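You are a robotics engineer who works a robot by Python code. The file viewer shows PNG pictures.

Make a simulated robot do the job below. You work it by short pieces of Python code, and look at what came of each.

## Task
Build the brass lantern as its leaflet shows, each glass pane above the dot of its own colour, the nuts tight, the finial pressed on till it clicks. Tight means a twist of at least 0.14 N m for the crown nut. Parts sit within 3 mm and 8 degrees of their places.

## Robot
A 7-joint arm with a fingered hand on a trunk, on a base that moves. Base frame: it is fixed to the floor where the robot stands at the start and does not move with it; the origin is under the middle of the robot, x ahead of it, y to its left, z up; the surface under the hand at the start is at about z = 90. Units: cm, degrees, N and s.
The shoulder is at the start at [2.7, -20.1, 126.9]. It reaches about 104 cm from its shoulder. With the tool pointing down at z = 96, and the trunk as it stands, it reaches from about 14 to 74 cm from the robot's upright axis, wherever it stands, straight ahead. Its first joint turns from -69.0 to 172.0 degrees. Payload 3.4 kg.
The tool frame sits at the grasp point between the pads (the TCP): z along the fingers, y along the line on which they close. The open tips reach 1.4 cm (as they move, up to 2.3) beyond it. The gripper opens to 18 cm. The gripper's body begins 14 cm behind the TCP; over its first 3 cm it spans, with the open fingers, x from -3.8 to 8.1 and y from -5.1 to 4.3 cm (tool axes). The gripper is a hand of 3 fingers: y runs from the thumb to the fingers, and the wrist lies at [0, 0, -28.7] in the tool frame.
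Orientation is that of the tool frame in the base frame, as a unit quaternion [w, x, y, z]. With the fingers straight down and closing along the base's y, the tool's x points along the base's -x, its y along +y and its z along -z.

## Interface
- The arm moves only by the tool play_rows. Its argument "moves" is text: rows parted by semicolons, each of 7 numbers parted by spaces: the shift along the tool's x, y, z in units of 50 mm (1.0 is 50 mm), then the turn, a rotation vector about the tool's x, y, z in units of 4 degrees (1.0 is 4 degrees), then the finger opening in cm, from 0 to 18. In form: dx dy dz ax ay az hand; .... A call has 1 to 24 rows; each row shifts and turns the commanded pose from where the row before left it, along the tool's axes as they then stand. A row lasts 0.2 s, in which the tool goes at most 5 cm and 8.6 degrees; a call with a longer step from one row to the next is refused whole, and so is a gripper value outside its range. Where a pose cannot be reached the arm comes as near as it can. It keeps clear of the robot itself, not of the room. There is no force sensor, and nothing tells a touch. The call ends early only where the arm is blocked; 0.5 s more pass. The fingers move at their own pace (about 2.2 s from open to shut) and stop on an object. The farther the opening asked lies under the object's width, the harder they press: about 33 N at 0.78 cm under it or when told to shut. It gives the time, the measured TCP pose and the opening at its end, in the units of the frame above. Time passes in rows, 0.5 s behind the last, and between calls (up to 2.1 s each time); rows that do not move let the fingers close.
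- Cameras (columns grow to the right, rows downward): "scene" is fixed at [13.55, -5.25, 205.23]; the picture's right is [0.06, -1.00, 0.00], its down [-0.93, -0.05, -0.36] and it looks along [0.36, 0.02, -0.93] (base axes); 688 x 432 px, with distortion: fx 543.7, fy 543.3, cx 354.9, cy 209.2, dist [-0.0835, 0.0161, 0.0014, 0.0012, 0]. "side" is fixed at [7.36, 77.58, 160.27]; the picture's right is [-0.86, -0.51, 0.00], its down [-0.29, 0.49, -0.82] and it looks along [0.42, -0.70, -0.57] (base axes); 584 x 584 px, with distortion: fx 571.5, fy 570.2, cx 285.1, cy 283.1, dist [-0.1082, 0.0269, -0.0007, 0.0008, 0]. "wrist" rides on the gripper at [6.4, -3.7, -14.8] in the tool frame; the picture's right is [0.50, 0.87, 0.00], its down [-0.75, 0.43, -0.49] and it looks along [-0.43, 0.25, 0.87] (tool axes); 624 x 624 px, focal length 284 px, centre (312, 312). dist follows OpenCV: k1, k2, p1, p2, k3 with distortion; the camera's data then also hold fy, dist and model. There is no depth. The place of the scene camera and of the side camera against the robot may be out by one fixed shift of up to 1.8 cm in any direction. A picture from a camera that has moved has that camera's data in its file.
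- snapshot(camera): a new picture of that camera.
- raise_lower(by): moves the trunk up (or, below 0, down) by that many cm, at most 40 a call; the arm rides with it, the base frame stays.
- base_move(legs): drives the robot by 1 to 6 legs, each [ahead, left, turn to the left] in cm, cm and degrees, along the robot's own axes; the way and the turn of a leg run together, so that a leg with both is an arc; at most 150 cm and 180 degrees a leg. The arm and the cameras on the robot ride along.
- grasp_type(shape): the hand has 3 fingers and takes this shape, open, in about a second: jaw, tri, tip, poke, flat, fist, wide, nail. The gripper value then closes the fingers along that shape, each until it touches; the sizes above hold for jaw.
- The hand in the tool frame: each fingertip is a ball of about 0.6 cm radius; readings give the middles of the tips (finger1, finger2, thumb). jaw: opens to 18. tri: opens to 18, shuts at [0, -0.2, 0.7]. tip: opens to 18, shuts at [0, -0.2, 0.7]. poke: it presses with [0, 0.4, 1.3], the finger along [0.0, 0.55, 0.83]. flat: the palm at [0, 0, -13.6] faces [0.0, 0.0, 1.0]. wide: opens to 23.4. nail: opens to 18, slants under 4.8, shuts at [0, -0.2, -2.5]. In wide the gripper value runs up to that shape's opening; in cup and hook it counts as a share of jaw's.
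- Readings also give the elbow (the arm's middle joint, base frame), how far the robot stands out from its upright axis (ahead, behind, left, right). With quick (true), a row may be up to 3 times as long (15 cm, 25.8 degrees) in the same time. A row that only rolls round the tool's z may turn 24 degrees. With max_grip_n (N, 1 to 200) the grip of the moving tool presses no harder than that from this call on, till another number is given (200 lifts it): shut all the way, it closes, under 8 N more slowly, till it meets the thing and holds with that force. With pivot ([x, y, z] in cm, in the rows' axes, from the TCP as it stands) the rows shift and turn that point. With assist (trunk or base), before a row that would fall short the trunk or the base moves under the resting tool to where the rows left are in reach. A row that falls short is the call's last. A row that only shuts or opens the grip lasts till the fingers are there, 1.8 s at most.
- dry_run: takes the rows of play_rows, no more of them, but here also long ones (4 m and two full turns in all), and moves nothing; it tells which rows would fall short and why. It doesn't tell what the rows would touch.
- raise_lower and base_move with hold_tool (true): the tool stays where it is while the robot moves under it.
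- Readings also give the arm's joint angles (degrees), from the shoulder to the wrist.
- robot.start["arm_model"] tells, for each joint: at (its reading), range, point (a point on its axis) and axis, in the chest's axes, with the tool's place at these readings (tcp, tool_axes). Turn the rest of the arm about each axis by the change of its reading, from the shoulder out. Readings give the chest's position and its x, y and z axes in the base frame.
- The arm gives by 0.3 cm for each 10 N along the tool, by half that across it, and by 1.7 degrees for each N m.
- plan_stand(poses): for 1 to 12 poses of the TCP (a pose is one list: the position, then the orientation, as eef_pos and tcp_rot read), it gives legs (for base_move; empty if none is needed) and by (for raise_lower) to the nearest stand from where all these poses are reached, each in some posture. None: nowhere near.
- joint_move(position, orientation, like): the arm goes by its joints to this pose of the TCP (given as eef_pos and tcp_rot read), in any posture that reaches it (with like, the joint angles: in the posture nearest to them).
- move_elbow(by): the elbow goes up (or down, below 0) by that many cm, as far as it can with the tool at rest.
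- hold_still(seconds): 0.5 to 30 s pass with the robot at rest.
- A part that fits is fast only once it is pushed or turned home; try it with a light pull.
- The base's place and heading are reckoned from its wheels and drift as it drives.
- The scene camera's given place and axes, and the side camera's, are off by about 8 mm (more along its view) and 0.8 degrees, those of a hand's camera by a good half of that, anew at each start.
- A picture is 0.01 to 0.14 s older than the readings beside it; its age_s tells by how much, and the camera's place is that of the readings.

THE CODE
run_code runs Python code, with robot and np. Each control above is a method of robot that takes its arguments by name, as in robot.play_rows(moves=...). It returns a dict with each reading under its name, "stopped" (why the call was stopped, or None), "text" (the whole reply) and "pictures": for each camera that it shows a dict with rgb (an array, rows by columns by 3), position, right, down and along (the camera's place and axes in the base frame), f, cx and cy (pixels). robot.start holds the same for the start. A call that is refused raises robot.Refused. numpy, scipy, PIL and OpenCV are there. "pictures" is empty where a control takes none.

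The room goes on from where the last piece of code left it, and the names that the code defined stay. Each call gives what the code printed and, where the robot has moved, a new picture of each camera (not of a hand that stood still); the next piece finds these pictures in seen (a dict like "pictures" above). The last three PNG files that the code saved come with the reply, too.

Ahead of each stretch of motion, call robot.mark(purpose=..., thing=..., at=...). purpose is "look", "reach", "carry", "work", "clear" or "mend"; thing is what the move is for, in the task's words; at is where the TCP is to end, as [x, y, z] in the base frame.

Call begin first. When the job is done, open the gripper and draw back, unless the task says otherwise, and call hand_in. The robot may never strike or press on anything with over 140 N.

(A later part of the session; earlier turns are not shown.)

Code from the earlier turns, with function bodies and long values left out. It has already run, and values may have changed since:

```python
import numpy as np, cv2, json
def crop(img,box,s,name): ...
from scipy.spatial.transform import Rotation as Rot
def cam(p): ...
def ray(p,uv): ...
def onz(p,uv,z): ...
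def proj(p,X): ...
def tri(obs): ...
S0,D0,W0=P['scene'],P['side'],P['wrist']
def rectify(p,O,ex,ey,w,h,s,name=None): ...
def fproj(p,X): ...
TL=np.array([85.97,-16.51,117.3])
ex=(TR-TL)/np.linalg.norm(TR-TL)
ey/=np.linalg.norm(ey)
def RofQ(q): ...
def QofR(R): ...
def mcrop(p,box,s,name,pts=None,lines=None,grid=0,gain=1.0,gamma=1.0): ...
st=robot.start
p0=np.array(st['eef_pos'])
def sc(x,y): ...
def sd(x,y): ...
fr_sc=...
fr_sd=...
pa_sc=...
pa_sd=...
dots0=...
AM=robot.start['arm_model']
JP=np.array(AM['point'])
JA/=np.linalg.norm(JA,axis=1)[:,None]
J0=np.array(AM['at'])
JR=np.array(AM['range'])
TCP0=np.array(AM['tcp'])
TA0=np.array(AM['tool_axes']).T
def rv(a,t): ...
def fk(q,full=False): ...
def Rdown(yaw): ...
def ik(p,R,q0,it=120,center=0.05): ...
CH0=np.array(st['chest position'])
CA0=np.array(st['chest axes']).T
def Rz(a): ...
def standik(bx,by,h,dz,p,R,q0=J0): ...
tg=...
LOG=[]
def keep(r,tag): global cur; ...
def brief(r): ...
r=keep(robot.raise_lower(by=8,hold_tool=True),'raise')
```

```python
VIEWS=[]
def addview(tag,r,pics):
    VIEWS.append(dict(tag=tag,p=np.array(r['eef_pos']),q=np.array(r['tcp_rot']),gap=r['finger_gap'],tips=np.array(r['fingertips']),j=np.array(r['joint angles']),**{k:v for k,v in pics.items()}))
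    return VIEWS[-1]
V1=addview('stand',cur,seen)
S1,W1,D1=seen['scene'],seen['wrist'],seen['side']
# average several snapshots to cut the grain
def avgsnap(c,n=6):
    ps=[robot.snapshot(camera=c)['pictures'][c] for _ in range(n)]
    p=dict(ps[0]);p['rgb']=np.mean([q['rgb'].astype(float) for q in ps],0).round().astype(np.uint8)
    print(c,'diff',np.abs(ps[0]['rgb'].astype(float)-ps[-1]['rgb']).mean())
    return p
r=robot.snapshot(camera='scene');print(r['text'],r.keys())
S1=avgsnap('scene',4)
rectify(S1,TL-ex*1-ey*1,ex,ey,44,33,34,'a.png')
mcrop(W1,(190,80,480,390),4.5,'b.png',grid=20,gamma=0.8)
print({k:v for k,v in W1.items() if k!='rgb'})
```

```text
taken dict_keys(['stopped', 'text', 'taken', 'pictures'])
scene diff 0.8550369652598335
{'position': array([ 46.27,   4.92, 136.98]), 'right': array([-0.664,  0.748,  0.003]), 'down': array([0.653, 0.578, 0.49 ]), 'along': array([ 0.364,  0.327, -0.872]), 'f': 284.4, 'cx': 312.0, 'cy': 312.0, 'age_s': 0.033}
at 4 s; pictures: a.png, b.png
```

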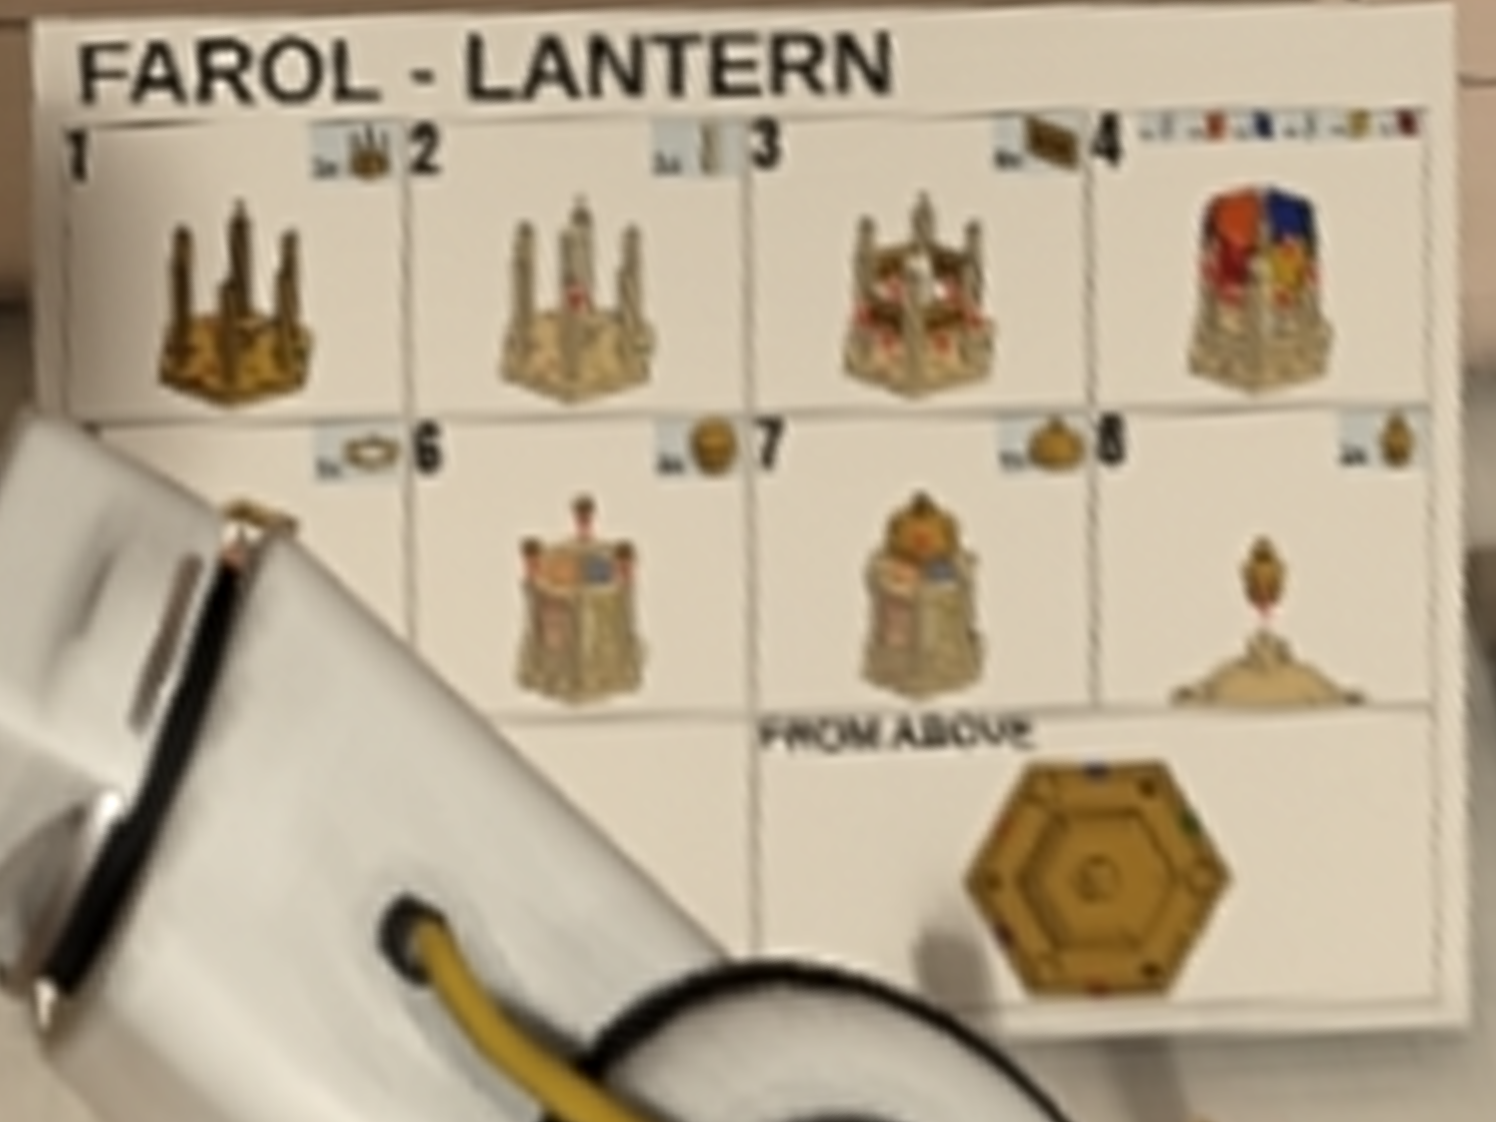

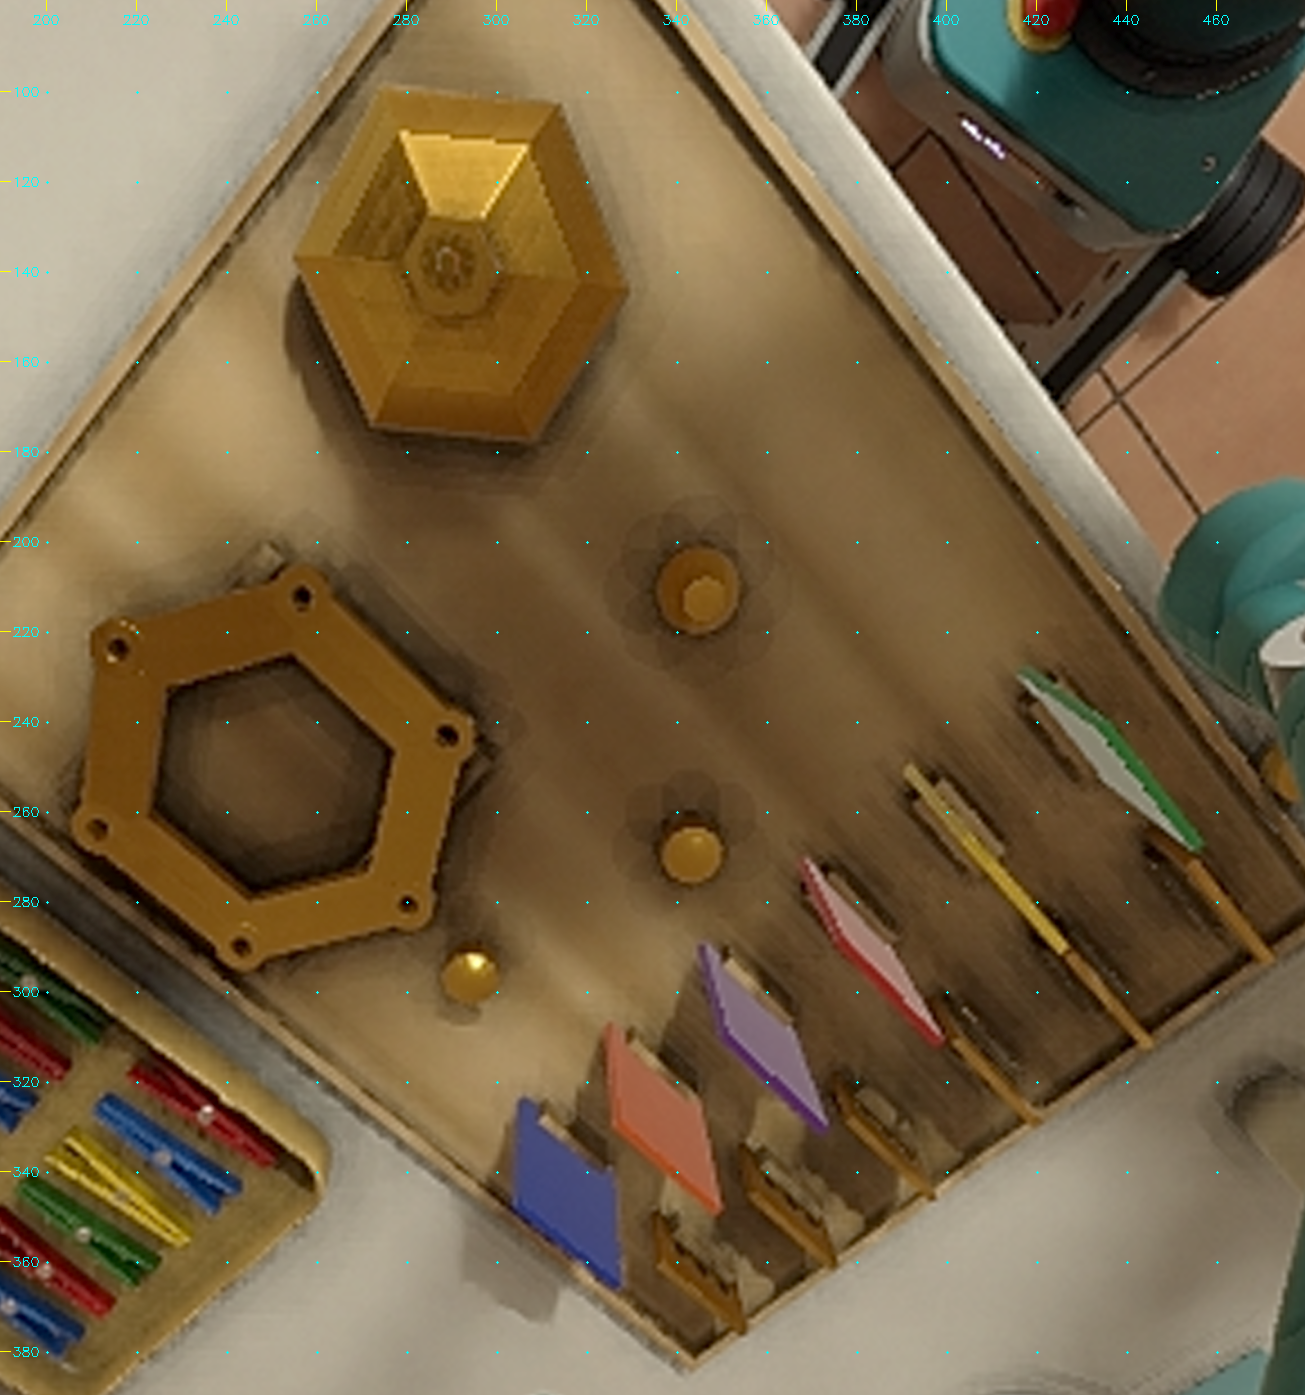

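```python
from scipy.spatial.transform import Slerp
from scipy.ndimage import gaussian_filter1d
CMD=dict(p=np.array(cur['eef_pos'],float),R=RofQ(cur['tcp_rot']),g=18.0)
def yawof(R): return np.degrees(np.arctan2(R[1,1],R[0,1]))
def rows_of(poses,start=None):
    s=start or CMD
    p,R=s['p'].copy(),s['R'].copy();rows=[]
    for (pp,RR,g) in poses:
        d=R.T@(np.array(pp)-p)/5.;w=np.degrees(Rot.from_matrix(R.T@RR).as_rotvec())/4.
        d=np.round(d,5);w=np.round(w,5)
        rows.append(' '.join('%.5f'%x for x in np.r_[d,w])+' %.2f'%g)
        p=p+R@d*5;R=R@Rot.from_rotvec(np.radians(w*4)).as_matrix()
    return rows,p,R
def plan(keys,v=4.7,w=8.2,acc=1.6,blend=3.0,start=None,vend=None):
    """keys: list of (pos,R,gap[,vmax]); returns pose per row along a rounded polyline"""
    s=start or CMD
    Ps=[s['p']];Rs=[s['R']];Gs=[s['g']];Vs=[]
    for k in keys:
        Ps.append(np.array(k[0],float));Rs.append(Rs[-1] if k[1] is None else k[1]);Gs.append(Gs[-1] if k[2] is None else k[2]);Vs.append(k[3] if len(k)>3 else v)
    # dense samples; orientation as accumulated world rotation vector about z plus small tilt
    ds=0.02;X=[];VM=[]
    def par(R,prev):
        y=yawof(R);y=prev+(y-prev+180)%360-180
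        t=Rot.from_matrix(R@Rdown(y).T).as_rotvec();return y,np.degrees(t)
    pars=[];prev=yawof(Rs[0])
    for i,R in enumerate(Rs):
        if isinstance(R,(int,float,np.floating,np.integer)):
            # plain yaw (not wrapped), counted from the running yaw
            pars.append(np.r_[R+YOFF(s,Rs[0]),0,0,0]);prev=pars[-1][0]
        else:
            y,t=par(R,prev);pars.append(np.r_[y,t]);prev=y
    k=v/w
    for i in range(len(keys)):
        a=np.r_[Ps[i],pars[i],Gs[i]];b=np.r_[Ps[i+1],pars[i+1],Gs[i+1]]
        L=max(np.linalg.norm(b[:3]-a[:3]),k*np.linalg.norm(b[3:7]-a[3:7]),0.04)
        n=max(2,int(L/ds));t=np.arange(n)[:,None]/n
        X.append(a+(b-a)*t);VM.append(np.full(n,Vs[i]))
    X=np.vstack(X+[b[None]]);VM=np.r_[np.concatenate(VM),Vs[-1]]
    if blend>0 and len(keys)>1:
        m=min(int(blend/ds),len(X)-2)
        Xp=np.vstack([2*X[0]-X[m:0:-1],X,2*X[-1]-X[-2:-m-2:-1]])
        ker=np.r_[np.arange(1,m+2),np.arange(m,0,-1)].astype(float);ker/=ker.sum()
        X=np.array([np.convolve(Xp[:,j],ker,'valid') for j in range(X.shape[1])]).T
    dl=np.maximum(np.maximum(np.linalg.norm(np.diff(X[:,:3],axis=0),axis=1),k*np.linalg.norm(np.diff(X[:,3:7],axis=0),axis=1)),1e-5)
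    vv=VM.copy();vv[0]=min(vv[0],0.5);vv[-1]=min(vv[-1],0.3)
    for i in range(1,len(vv)): vv[i]=min(vv[i],np.sqrt(vv[i-1]**2+2*acc*dl[i-1]))
    for i in range(len(vv)-2,-1,-1): vv[i]=min(vv[i],np.sqrt(vv[i+1]**2+2*acc*dl[i]))
    T=np.r_[0,np.cumsum(dl/(0.5*(vv[1:]+vv[:-1])))]
    n=int(np.ceil(T[-1]-1e-6));ts=np.arange(1,n+1)*T[-1]/n
    Y=np.array([np.interp(ts,T,X[:,j]) for j in range(X.shape[1])]).T
    return [(y[:3],Rot.from_rotvec(np.radians(y[4:7])).as_matrix()@Rdown(y[3]),float(np.clip(y[7],0,18))) for y in Y]
CMD['yaw']=yawof(CMD['R'])
def YOFF(s,R0): return yawof(R0)-s['yaw']+0.0 if abs(((yawof(R0)-s['yaw'])+180)%360-180)<1e-9 else round((yawof(R0)-s['yaw'])/360)*360
def dry(poses):
    rows,_,_=rows_of(poses)
    if len(rows)>24:
        idx=np.unique(np.linspace(0,len(poses)-1,24).round().astype(int));rows,_,_=rows_of([poses[i] for i in idx])
    r=robot.dry_run(moves='; '.join(rows));print(len(poses),'rows; dry:',r['text'][:600]);return r
def play(poses,tag,show=True,**kw):
    n=len(poses);parts=int(np.ceil(n/24));cuts=np.linspace(0,n,parts+1).round().astype(int)
    for a,b in zip(cuts[:-1],cuts[1:]):
        rows,p,R=rows_of(poses[a:b])
        r=keep(robot.play_rows(moves='; '.join(rows),**kw),tag)
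        y=CMD['yaw']
        for (_,RR,_) in poses[a:b]: y=y+(yawof(RR)-y+180)%360-180
        CMD.update(p=p,R=R,g=poses[b-1][2],yaw=y)
        if r['stopped']: print('STOPPED',r['stopped'],r['text']);break
    Rm=RofQ(r['tcp_rot'])
    if show: print(tag,'t',r['time'],'pos',r['eef_pos'],'err',np.array(r['eef_pos'])-CMD['p'],'rot err',np.degrees(Rot.from_matrix(Rm@CMD['R'].T).as_rotvec()).round(2),'gap',r['finger_gap'],'j',r['joint angles'],'chest',r['chest position'])
    pics=r.get('pictures') or {}
    if 'wrist' not in pics: pics=dict(pics,wrist=robot.snapshot(camera='wrist')['pictures']['wrist'])
    V=addview(tag,r,pics);V['cmd']=dict(CMD);return V
ps=plan([([46.3,49.0,108],140.0,7.0)])
for p in ps: print(p[0],round(yawof(p[1]),1),round(p[2],1))
dry(ps)
robot.mark(purpose='reach',thing='candle',at=[46.3,49.0,99])
V2=play(ps,'pre candle');print(cur['text'],cur['pictures'].keys())
```

```text
[ 51.779  10.994 121.766] 102.7 17.7
[ 51.425  13.452 120.876] 105.1 17.0
[ 50.882  17.217 119.512] 108.8 15.9
[ 50.283  21.375 118.006] 112.9 14.8
[ 49.683  25.533 116.5  ] 117.0 13.6
[ 49.084  29.69  114.994] 121.0 12.4
[ 48.484  33.848 113.488] 125.1 11.3
[ 47.885  38.006 111.982] 129.2 10.1
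[ 47.286  42.164 110.476] 133.3 8.9
[ 46.764  45.781 109.166] 136.8 7.9
[ 46.435  48.063 108.34 ] 139.1 7.3
[ 46.3  49.  108. ] 140.0 7.0
12 rows; dry: every row is in reach
fingertips at the last pose, as now bent (base frame): [[37.1, 45.9, 107.4], [47.7, 58.7, 107.4], [53.4, 43.0, 107.4]]
pre candle t 7.7 pos [46.21, 49.26, 108.15] err [-0.09  0.26  0.15] rot err [-0.2   0.16 -0.05] gap 6.92 j [94.3, -5.0, -92.5, 66.1, -85.1, 89.2, 122.7] chest [3.32, 18.87, 134.59]
time: 7.7
eef_pos: [46.21, 49.26, 108.15]
tcp_rot: [-0.002, -0.422, 0.906, -0.001]
finger_gap: 6.92
shape: jaw
fingertips: [[3.57, 2.0, 0.74], [-3.61, 2.02, 0.72], [0.0, -4.04, 0.64]]
joint angles: [94.3, -5.0, -92.5, 66.1, -85.1, 89.2, 122.7]
elbow: [44.78, 13.77, 137.32]
joints allow a turn about the tool's z of: [50.0, -290.0]
trunk travel left (down, up): [-45.5, 8.7]
robot x, y, heading: [2.95, 18.67, 11.6]
stands out: [59.8, 27.3, 28.8, 26.6]
chest position: [3.32, 18.87, 134.59]
chest axes: [[0.9795, 0.2013, -0.0077], [-0.2013, 0.9795, 0.0008], [0.0077, 0.0007, 1.0]] dict_keys([])
at 8 s; pictures: scene, wrist, side
```

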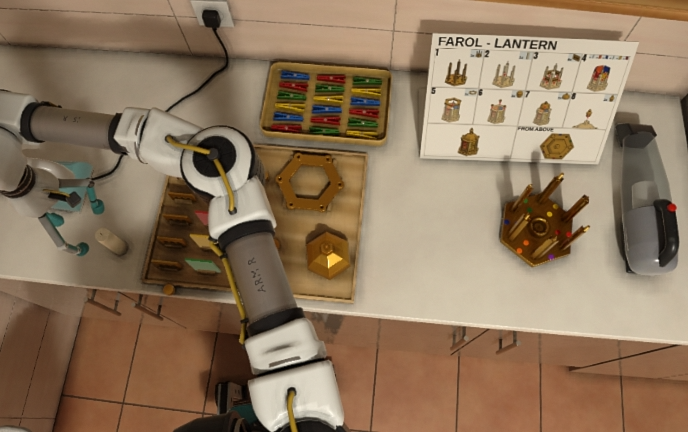

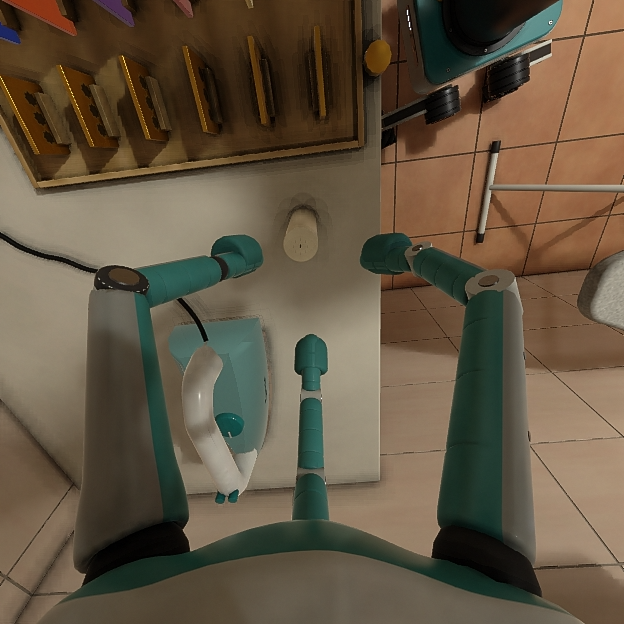

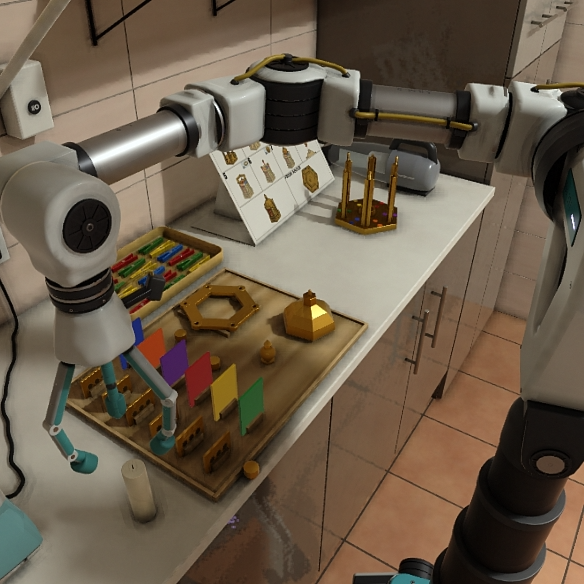

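```python
def fixview():
    V=VIEWS[-1]
    for k in ('scene','side'):
        if k in seen: V[k]=seen[k]
    return V
V2=fixview()
W2=V2['wrist'];print({k:v for k,v in W2.items() if k!='rgb'})
def wtips(V): return V['p']+V['tips']@RofQ(V['q']).T
mcrop(V2['side'],(20,320,200,530),6,'a.png',pts=wtips(V2),grid=20,gamma=0.7)
mcrop(W2,(190,180,440,410),5.5,'b.png',pts=np.vstack([wtips(V2),V2['p']]),grid=20,gamma=0.8)
mcrop(W2,(0,0,400,200),4,'c.png',grid=20,gamma=0.7)
```

```text
{'position': array([ 44.8 ,  42.02, 122.96]), 'right': array([-0.985,  0.174,  0.003]), 'down': array([0.153, 0.859, 0.488]), 'along': array([ 0.082,  0.481, -0.873]), 'f': 284.4, 'cx': 312.0, 'cy': 312.0, 'age_s': 0.044}
at 8 s; pictures: a.png, b.png, c.png
```

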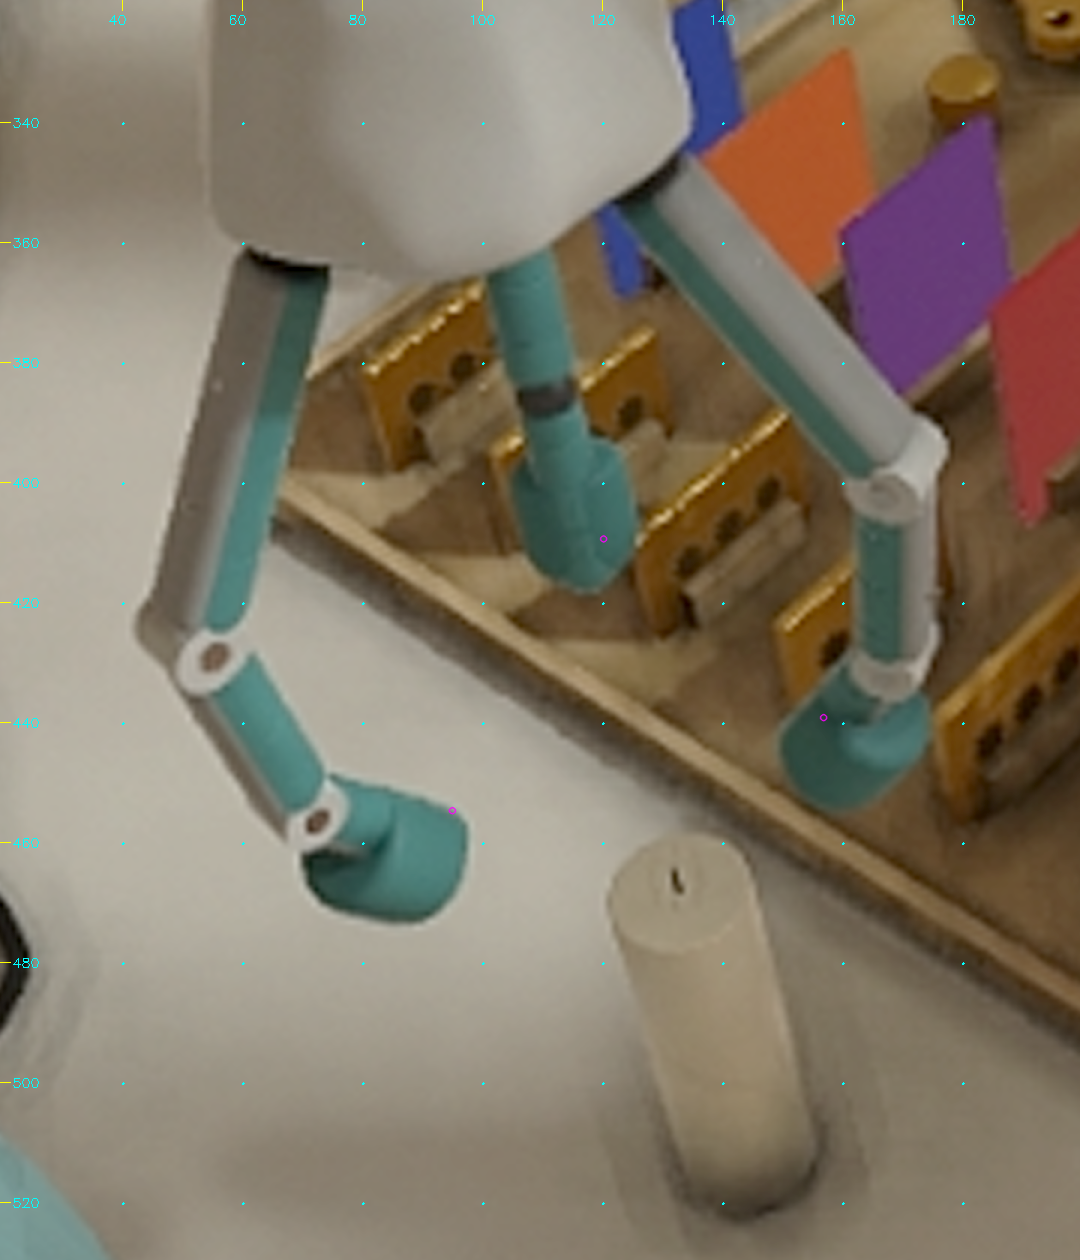

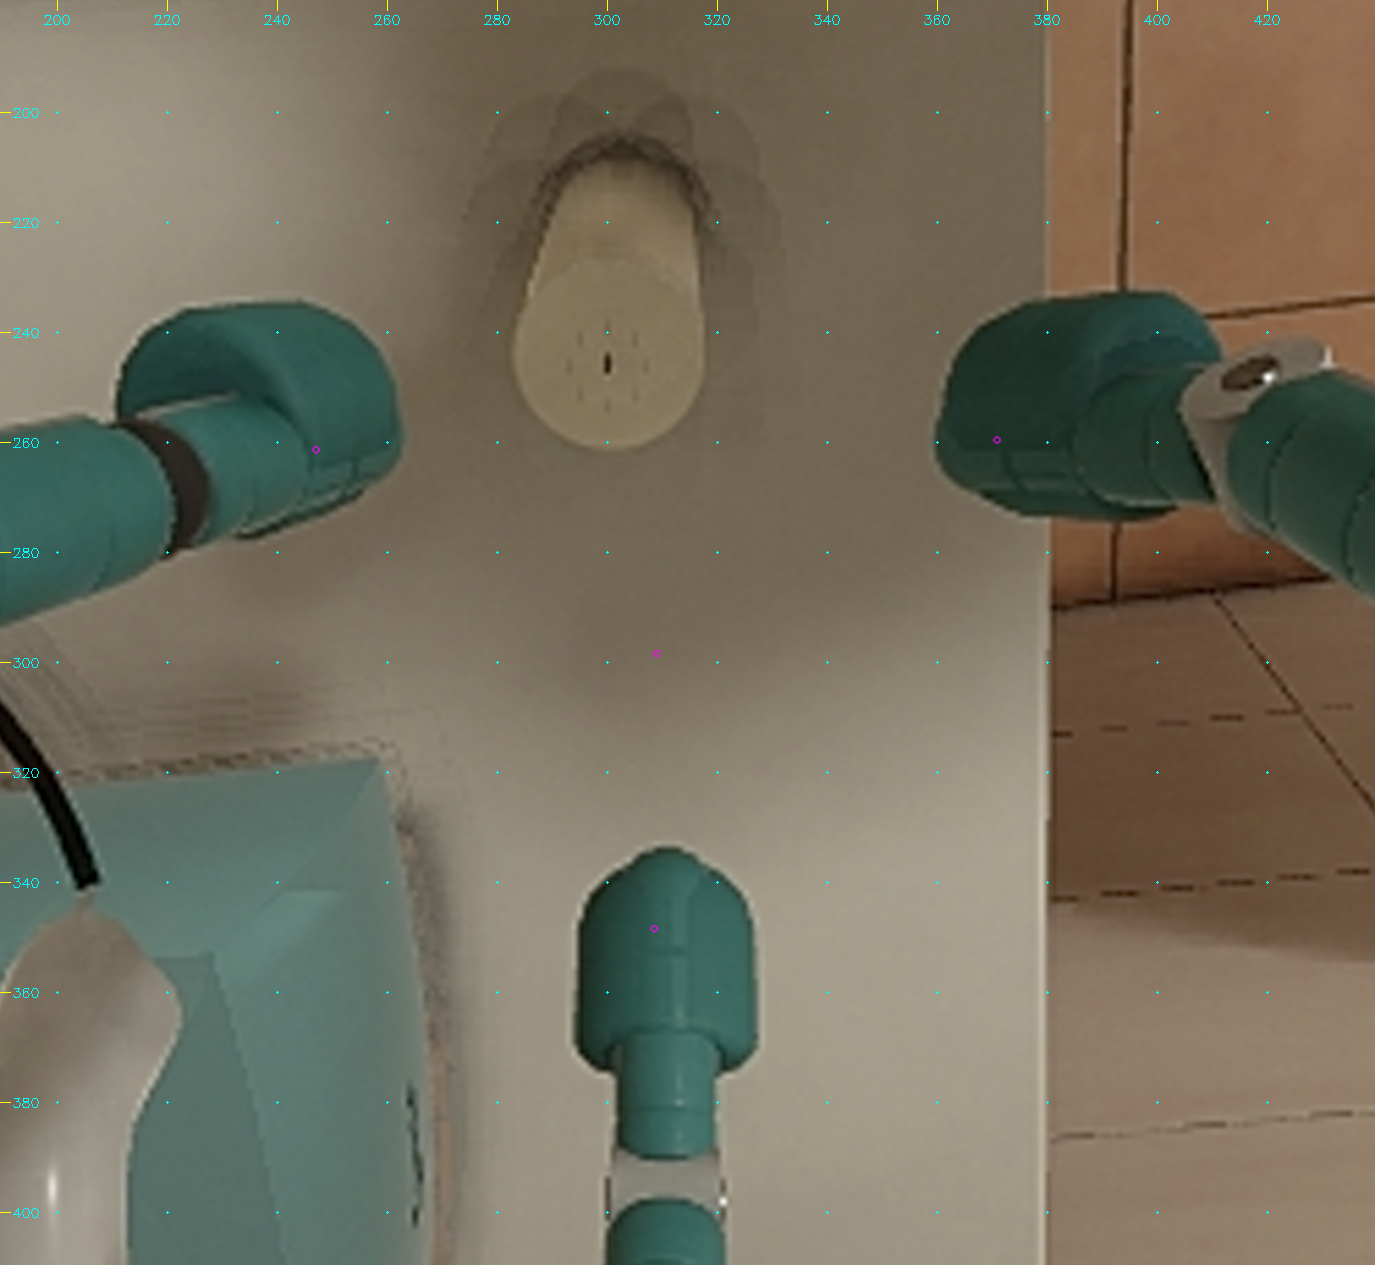

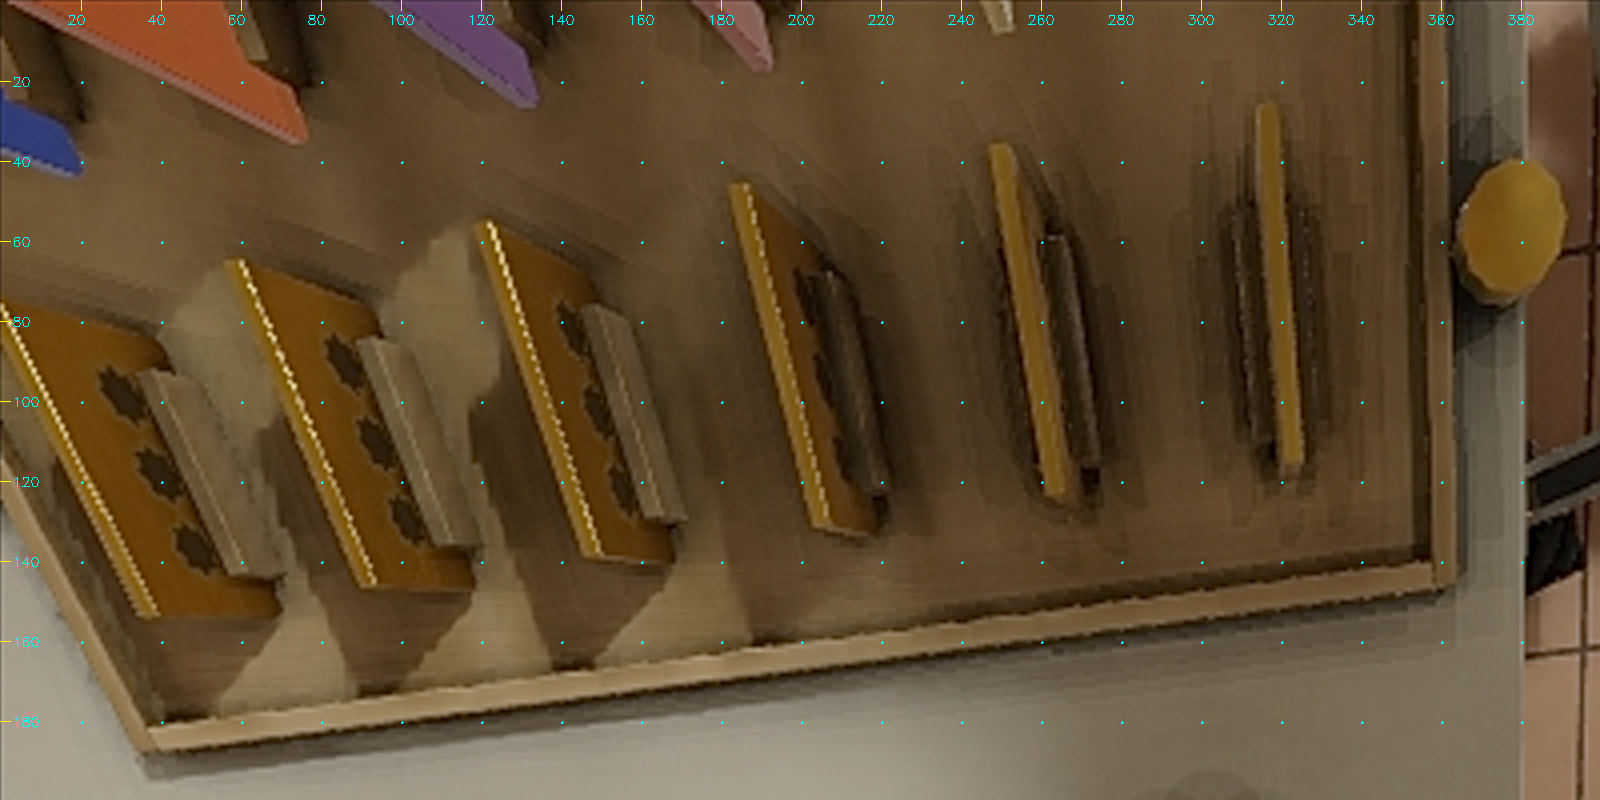

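```python
def orth(R):
    U,_,Vt=np.linalg.svd(R);return U@Vt
for V in (dict(p=p0,q=st['tcp_rot'],wrist=W0),V1,V2):
    R=RofQ(V['q']);W=V['wrist']
    print(R.T@(W['position']-V['p']),(np.array([W['right'],W['down'],W['along']])@R).round(4).tolist())
print({k:v for k,v in seen['wrist'].items() if k!='rgb'})
r=robot.snapshot(camera='wrist');print(r['text'],{k:v for k,v in r['pictures']['wrist'].items() if k!='rgb'})
print(np.abs(r['pictures']['wrist']['rgb'].astype(float)-W2['rgb']).mean(), np.abs(seen['wrist']['rgb'].astype(float)-W2['rgb']).mean())
```

```text
[  6.41   -3.66  -14.805] [[0.498, 0.8672, 0.0007], [-0.7543, 0.4335, -0.493], [-0.4278, 0.245, 0.8699]]
[  6.578  -3.687 -14.806] [[0.5002, 0.8658, -0.0003], [-0.7547, 0.4359, -0.4903], [-0.4244, 0.2455, 0.8715]]
[  6.516  -3.581 -14.781] [[0.5005, 0.8657, -0.0013], [-0.7542, 0.4354, -0.4917], [-0.4251, 0.247, 0.8708]]
{'position': array([ 44.8 ,  42.02, 122.96]), 'right': array([-0.985,  0.174,  0.003]), 'down': array([0.153, 0.859, 0.488]), 'along': array([ 0.082,  0.481, -0.873]), 'f': 284.4, 'cx': 312.0, 'cy': 312.0, 'age_s': 0.044}
taken {'position': array([ 44.8 ,  42.02, 122.96]), 'right': array([-0.985,  0.174,  0.003]), 'down': array([0.153, 0.859, 0.488]), 'along': array([ 0.082,  0.481, -0.873]), 'f': 284.4, 'cx': 312.0, 'cy': 312.0, 'age_s': 0.044}
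12.647190205182994 9.288866459840017
at 8 s; pictures: none, as the robot has not moved
```

```python
W2b=r['pictures']['wrist']
print(W2['rgb'].mean(),seen['wrist']['rgb'].mean(),W2b['rgb'].mean())
g=lambda p:cv2.cvtColor(p['rgb'],cv2.COLOR_RGB2GRAY).astype(np.float32)
print(cv2.phaseCorrelate(g(W2)[:200,:380],g(W2b)[:200,:380]),cv2.phaseCorrelate(g(seen['wrist'])[:200,:380],g(W2b)[:200,:380]))
mcrop(W1,(295,215,495,395),7,'a.png',grid=10,gamma=0.7)
mcrop(W2b,(100,0,400,160),5,'b.png',grid=10,gamma=0.7)
mcrop(W2b,(270,195,335,270),14,'c.png',grid=5,gamma=1)
```

```text
74.10754300898532 83.39163773148148 86.75174039146395
((-0.018388197866727296, 0.00513903431738072), 0.9954663103818894) ((-0.01027366066051627, -0.005624846801794092), 0.9940389231530329)
at 8 s; pictures: a.png, b.png, c.png
```

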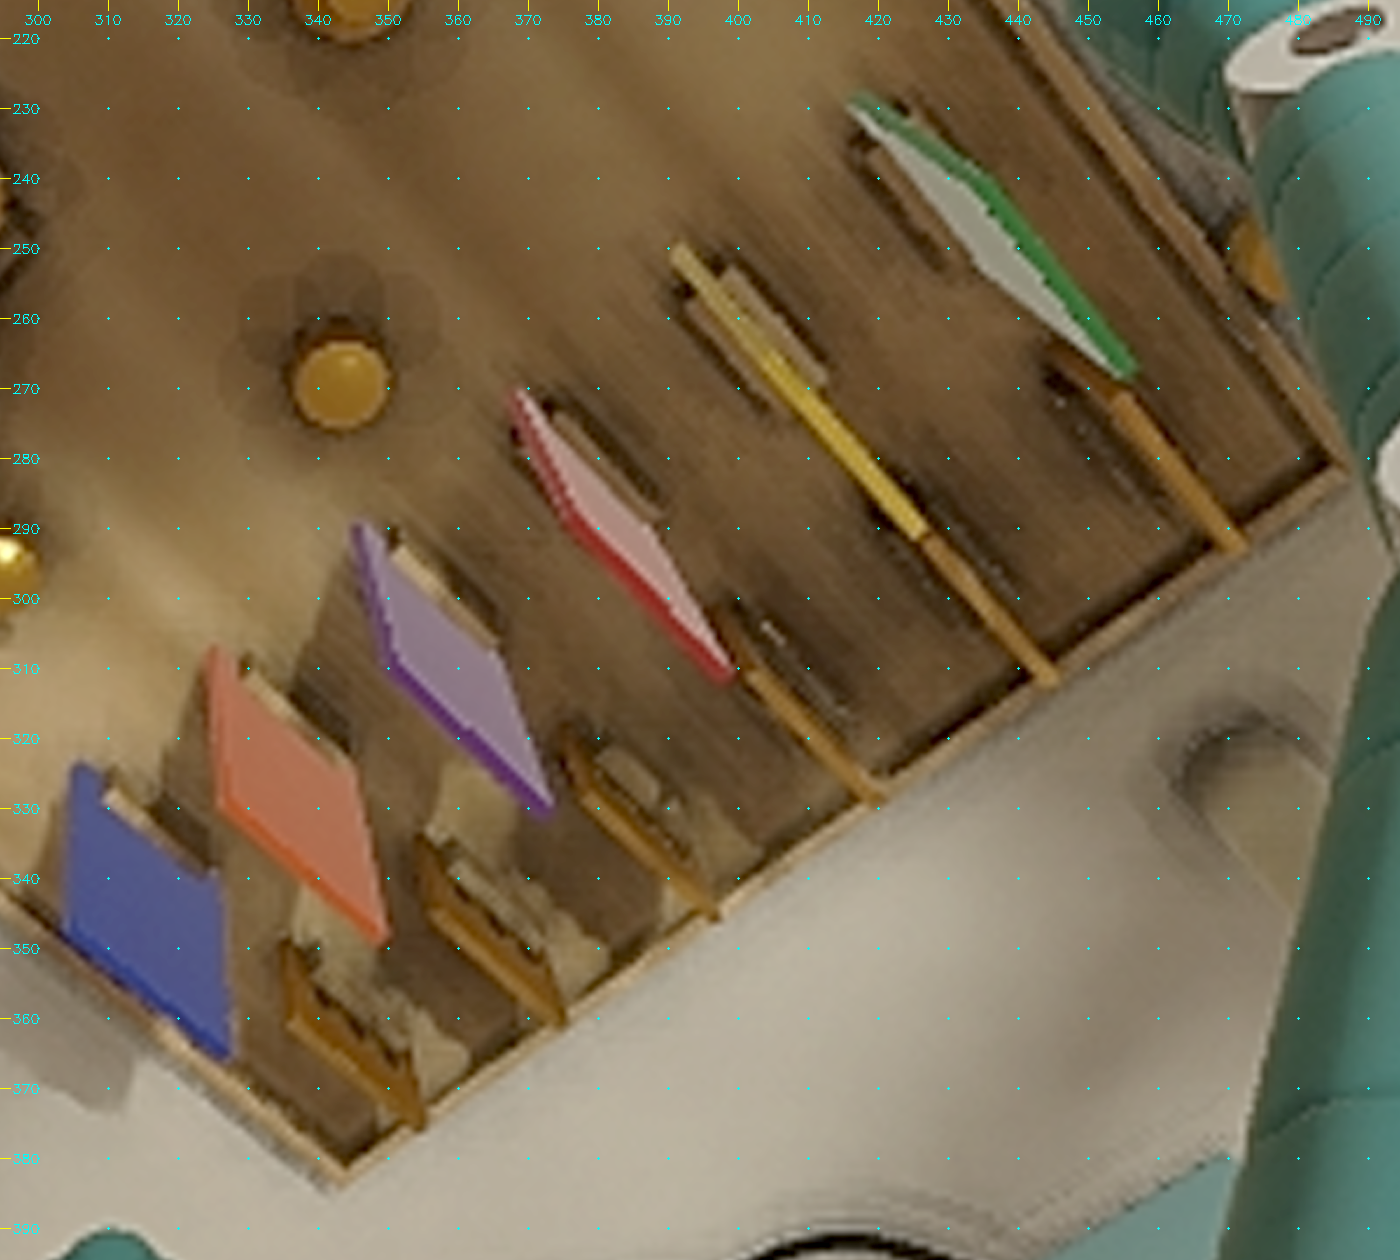

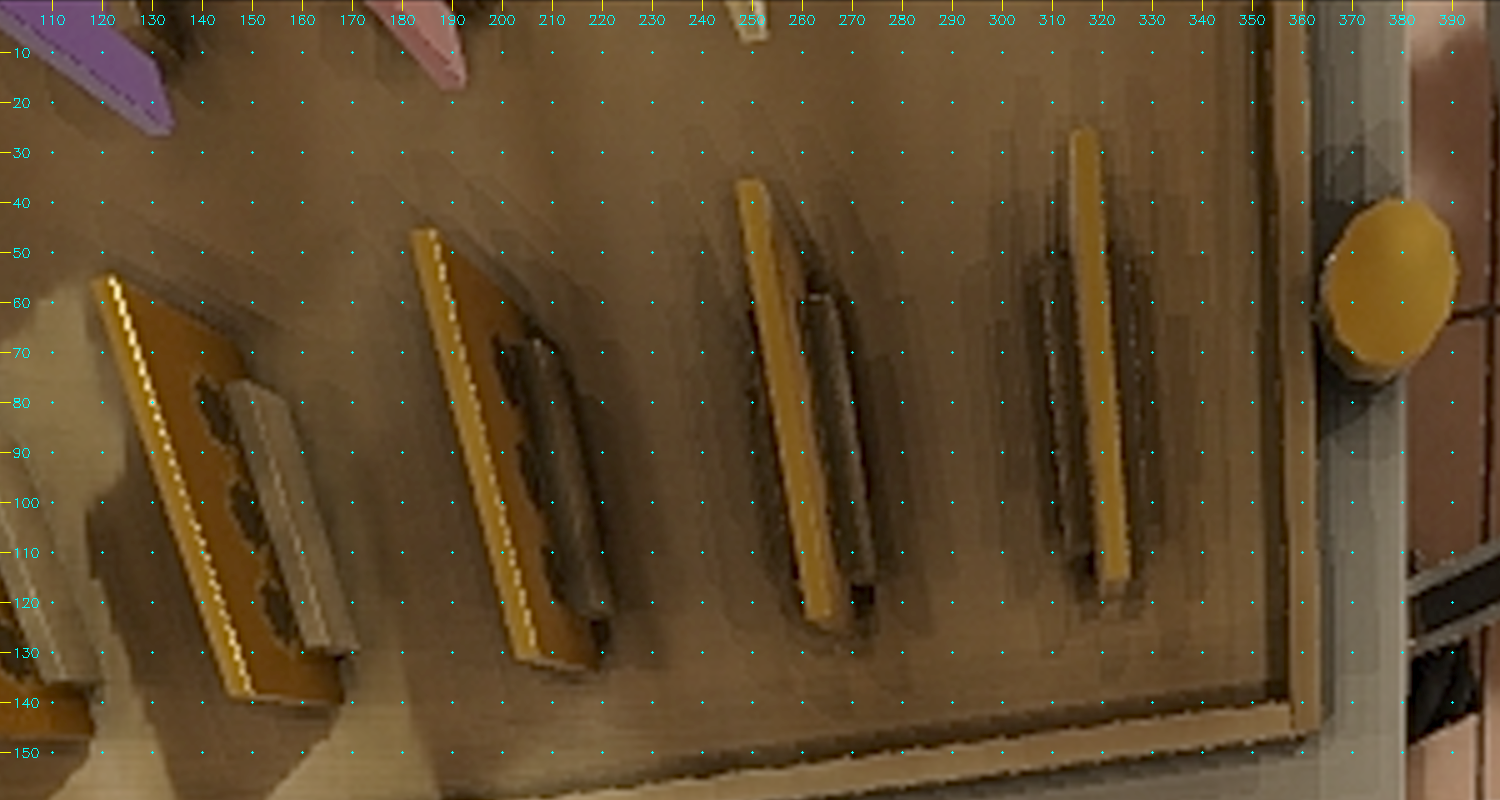

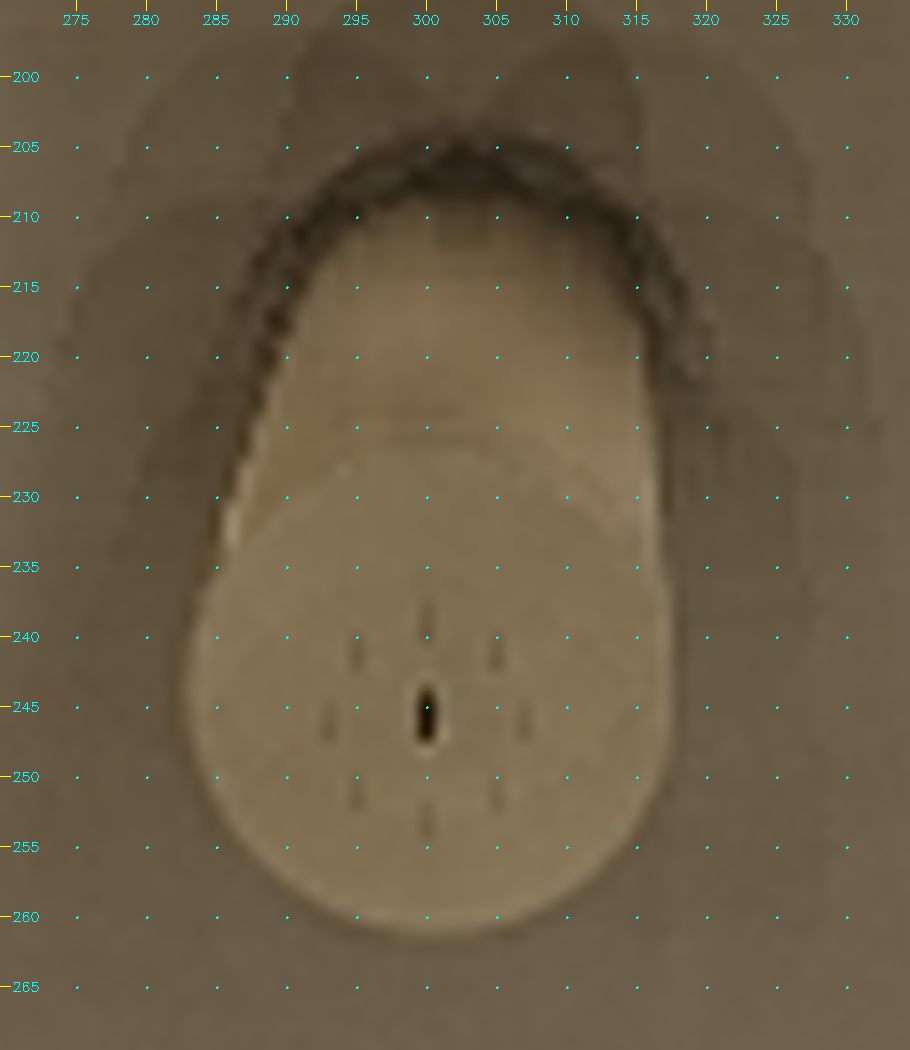

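```python
from scipy.optimize import least_squares
CW=np.array([6.4,-3.695,-14.8]);_al=np.array([-0.4256,0.2457,0.8709]);_al/=np.linalg.norm(_al);_r=np.array([0.5,0.8660254,0]);RW=np.array([_r,np.cross(_al,_r),_al])
def toolpose(V):
    W=V['wrist'];Rc=orth(np.array([W['right'],W['down'],W['along']]))
    R=Rc.T@RW;return np.array(W['position'])-R@CW,R
HE=np.zeros(6)
def expm(w): return Rot.from_rotvec(np.radians(w)).as_matrix()
def wcam(p,R,he,rgb=None):
    Rc=(R@expm(he[3:6])@RW.T).T
    return dict(position=p+R@(CW+he[:3]),right=Rc[0],down=Rc[1],along=Rc[2],f=284.4,cx=311.5,cy=311.5,rgb=rgb)
def fcam(P0,d,rgb=None):
    Rc=orth(np.array([P0['right'],P0['down'],P0['along']]))@expm(d[3:6]).T
    return dict(P0,position=np.array(P0['position'])+d[:3],right=Rc[0],down=Rc[1],along=Rc[2],rgb=P0['rgb'] if rgb is None else rgb)
OBS=[]  # (camera key, point name, uv, sigma)
for i in range(6):
    for s,k in (('L',0),('R',1)):
        OBS+= [('S','F%d%s'%(i+1,s),sc(*fr_sc[i][k]),0.6),('D','F%d%s'%(i+1,s),sd(*fr_sd[i][k]),0.6),('S','P%d%s'%(i+1,s),sc(*pa_sc[i][k]),0.6),('D','P%d%s'%(i+1,s),sd(*pa_sd[i][k]),0.6)]
for k,(a,b,c) in dots0.items(): OBS+=[('S',k,a,0.4),('D',k,b,0.4),('W0',k,c,0.4)]
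OBS+=[('S','stud1',(562,173.5),0.7),('D','stud1',(348,152),0.7),('W0','stud1',(43,234.3),0.7),('S','stud2',(588,226),0.7),('D','stud2',(396.7,155.8),0.7),('W0','stud2',(8,107.5),0.7)]
def cv(off,s): return lambda x,y:(off[0]+(x-(s-1)/2)/s,off[1]+(y-(s-1)/2)/s)
f=cv((295,215),7)
for n,xy in dict(F1L=(420,1128),F1R=(292,1020),F2L=(563,1025),F2R=(432,912),F3L=(716,917),F3R=(585,797),F4L=(880,802),F4R=(750,675),F5L=(1053,683),F5R=(925,545),F6L=(1240,551),F6R=(1120,395),P1L=(228,1060),P1R=(65,925),P2L=(383,940),P2R=(220,798),P3L=(548,815),P3R=(390,660),P4L=(725,680),P4R=(570,515),P5L=(920,535),P5R=(770,358),P6L=(1130,372),P6R=(985,182)).items(): OBS.append((0,n,f(*xy),0.6))
f=cv((0,0),4)
for n,xy in dict(F1L=(150,615),F2R=(235,260),F2L=(369,587)).items(): OBS.append((1,n,f(*xy),0.5))
f=cv((100,0),5)
for n,xy in dict(F3R=(103,276),F3L=(240,698),F4R=(424,231),F4L=(527,660),F5R=(750,181),F5L=(820,622),F6R=(1084,129),F6L=(1116,579)).items(): OBS.append((1,n,f(*xy),0.5))
OBS+=[(1,'candle',(300.2,243.8),0.4),('D','candle',cv((20,320),6)(679,895),0.4),('W0','candle',cv((300,200),4)(1270,832),0.6)]
# ring holes
fs=sc;fd=sd;f0=cv((300,200),4);f1=cv((190,80),4.5)
for n,(a,b,c,d) in dict(h1=((842,184),(581,175),(296,727),(240,946)),h2=((989,197),(673,107),(195,679),(97,828)),h3=((1049,323),(804,110),(211,568),(118,647)),h4=((958,436),(859,186),(343,514),(303,596)),h5=((806,423),(769,260),(449,574),(448,734)),h6=((749,294),(626,252),(418,684),(408,903))).items():
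    OBS+=[('S',n,fs(*a),0.4),('D',n,fd(*b),0.4),('W0',n,f0(*c),0.4),(0,n,f1(*d),0.4)]
V0=dict(wrist=W0)
def BA(OBS,verbose=True,sp=0.05,sr=0.1):
    names=sorted({o[1] for o in OBS});vi=sorted({o[0] for o in OBS if isinstance(o[0],int)})
    TP={i:toolpose(VIEWS[i]) for i in vi};T0=toolpose(V0)
    def cams(x):
        he=x[:6];c={'S':fcam(S0,x[6:12]),'D':fcam(D0,x[12:18])}
        Rb=expm(x[21:24]);c['W0']=wcam(Rb@T0[0]+x[18:21],Rb@T0[1],he,W0['rgb'])
        for k,i in enumerate(vi):
            d=x[24+6*k:30+6*k];c[i]=wcam(TP[i][0]+d[:3],expm(d[3:])@TP[i][1],he,VIEWS[i]['wrist']['rgb'])
        return c
    n0=24+6*len(vi);c=cams(np.zeros(n0))
    X0=[tri([(c[o[0]],o[2]) for o in OBS if o[1]==n])[0] for n in names]
    by={k:[o for o in OBS if o[0]==k] for k in c}
    idx={k:[names.index(o[1]) for o in v] for k,v in by.items()}
    uv={k:np.array([o[2] for o in v]) for k,v in by.items()};sg={k:np.array([o[3] for o in v])[:,None] for k,v in by.items()}
    pr=np.r_[[0.3]*3,[0.35]*3,[1.5]*3,[0.8]*3,[1.5]*3,[0.8]*3,[1,1,0.1,0.15,0.15,0.8],np.tile([sp]*3+[sr]*3,len(vi))]
    def res(x):
        c=cams(x);X=x[n0:].reshape(-1,3)
        return np.concatenate([((fproj(c[k],X[idx[k]])-uv[k])/sg[k]).ravel() for k in c if len(by[k])]+[x[:n0]/pr])
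    s=least_squares(res,np.r_[np.zeros(n0),np.ravel(X0)],loss='soft_l1')
    x=s.x;c=cams(x);X=dict(zip(names,x[n0:].reshape(-1,3)))
    sd_=np.sqrt(np.diag(np.linalg.inv(s.jac.T@s.jac)))
    if verbose:
        print('he',x[:6],'+-',sd_[:6]);print('S',x[6:12],'D',x[12:18],'W0',x[18:24])
        for k,i in enumerate(vi): print(i,x[24+6*k:30+6*k])
        for k in c:
            if len(by[k]):
                e=np.linalg.norm(fproj(c[k],np.array([X[o[1]] for o in by[k]]))-uv[k],axis=1);print(k,'rms',np.sqrt((e**2).mean()).round(2),[(o[1],round(v,1)) for o,v in zip(by[k],e) if v>1.3])
    return x,c,X
x,CAM,X=BA(OBS)
for k,v in X.items(): print(k,v)
print(toolpose(V2)[0],CMD['p'])
```

```text
he [ 0.031 -0.113 -0.087  0.207  0.095 -0.533] +- [0.28  0.291 0.313 0.151 0.289 0.323]
S [ 0.023 -1.14  -1.74   0.386 -0.207 -0.741] D [ 0.266 -0.516 -1.189  0.172  0.124  0.036] W0 [-0.397 -0.715 -0.039 -0.064  0.09  -0.188]
0 [-0.006  0.001  0.015  0.03  -0.014  0.034]
1 [ 0.007  0.002 -0.003 -0.003  0.02  -0.011]
S rms 0.59 [('P2R', np.float64(1.3))]
D rms 0.39 []
W0 rms 0.35 []
0 rms 0.44 [('F5R', np.float64(1.3))]
1 rms 0.19 []
F1L [69.542 37.769 93.275]
F1R [69.215 32.159 93.226]
F2L [64.382 38.072 93.177]
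F2R [64.001 32.359 93.209]
F3L [59.148 38.377 93.187]
F3R [58.765 32.618 93.232]
F4L [53.879 38.671 93.166]
F4R [53.53  32.919 93.146]
F5L [48.619 38.973 93.145]
F5R [48.289 33.195 93.134]
F6L [43.385 39.224 93.14 ]
F6R [43.03  33.468 93.143]
P1L [69.082 29.297 97.384]
P1R [68.766 23.503 97.255]
P2L [63.827 29.595 97.291]
P2R [63.542 23.803 97.208]
P3L [58.595 29.837 97.285]
P3R [58.244 24.094 97.203]
P4L [53.358 30.092 97.262]
P4R [53.045 24.397 97.194]
P5L [48.139 30.394 97.261]
P5R [47.796 24.709 97.254]
P6L [42.906 30.602 97.303]
P6R [42.566 24.958 97.31 ]
candle [46.946 48.561 98.578]
h1 [70.192 10.123 90.895]
h2 [69.723  3.271 91.126]
h3 [63.592  0.163 91.084]
h4 [57.875  3.925 90.945]
h5 [58.242 10.765 90.866]
h6 [64.397 13.868 90.958]
orange_i [ 51.739 -41.363  90.243]
orange_o [ 49.847 -39.818  90.23 ]
pur_o [ 48.681 -46.678  90.269]
red_i [ 54.49  -48.708  90.25 ]
red_o [ 54.079 -51.179  90.156]
stud1 [ 61.935 -45.447 104.633]
stud2 [ 50.703 -49.524 104.626]
yel_i [ 58.788 -47.25   90.128]
yel_o [ 60.661 -48.755  90.224]
[ 46.026  49.253 108.133] [ 46.3  49.  108. ]
at 8 s; pictures: none, as the robot has not moved
```

```python
HE=x[:6].copy()
def bias(V=None):
    V=V or VIEWS[-1];p,R=toolpose(V);return V['cmd']['p']-p, V['cmd']['R']@R.T
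def WC(V,he=None):
    p,R=toolpose(V);return wcam(p,R,HE if he is None else he,V['wrist']['rgb'])
def report(V=None):
    V=V or VIEWS[-1];p,R=toolpose(V)
    print(' cam-derived',p.round(2),'cmd-meas',(V['cmd']['p']-p).round(2),'rot',np.degrees(Rot.from_matrix(V['cmd']['R']@R.T).as_rotvec()).round(2),'yaw',round(yawof(R),2),'eef-cam',(V['p']-p).round(2),'tips',V['tips'].tolist())
b,_=bias()
tgt=np.array([46.95,48.56,97.4])+b
ps=plan([(tgt+[0,0,5],140.0,5.5),(tgt,140.0,5.0,2.0)],blend=2.0)
print(len(ps))
V3=play(ps,'at candle');report()
```

```text
6
at candle t 9.4 pos [47.09, 48.44, 97.53] err [-0.134  0.133  0.263] rot err [-0.21 -0.1  -0.1 ] gap 5.09 j [86.4, -4.5, -97.9, 65.1, -90.6, 81.6, 121.7] chest [3.33, 18.86, 134.59]
 cam-derived [46.88 48.51 97.54] cmd-meas [ 0.34 -0.21 -0.28] rot [0.05 0.07 0.05] yaw 139.95 eef-cam [ 0.21 -0.07 -0.01] tips [[2.74, 1.63, 0.66], [-2.78, 1.6, 0.71], [0.01, -3.22, 0.75]]
at 9 s; pictures: scene, wrist, side
```

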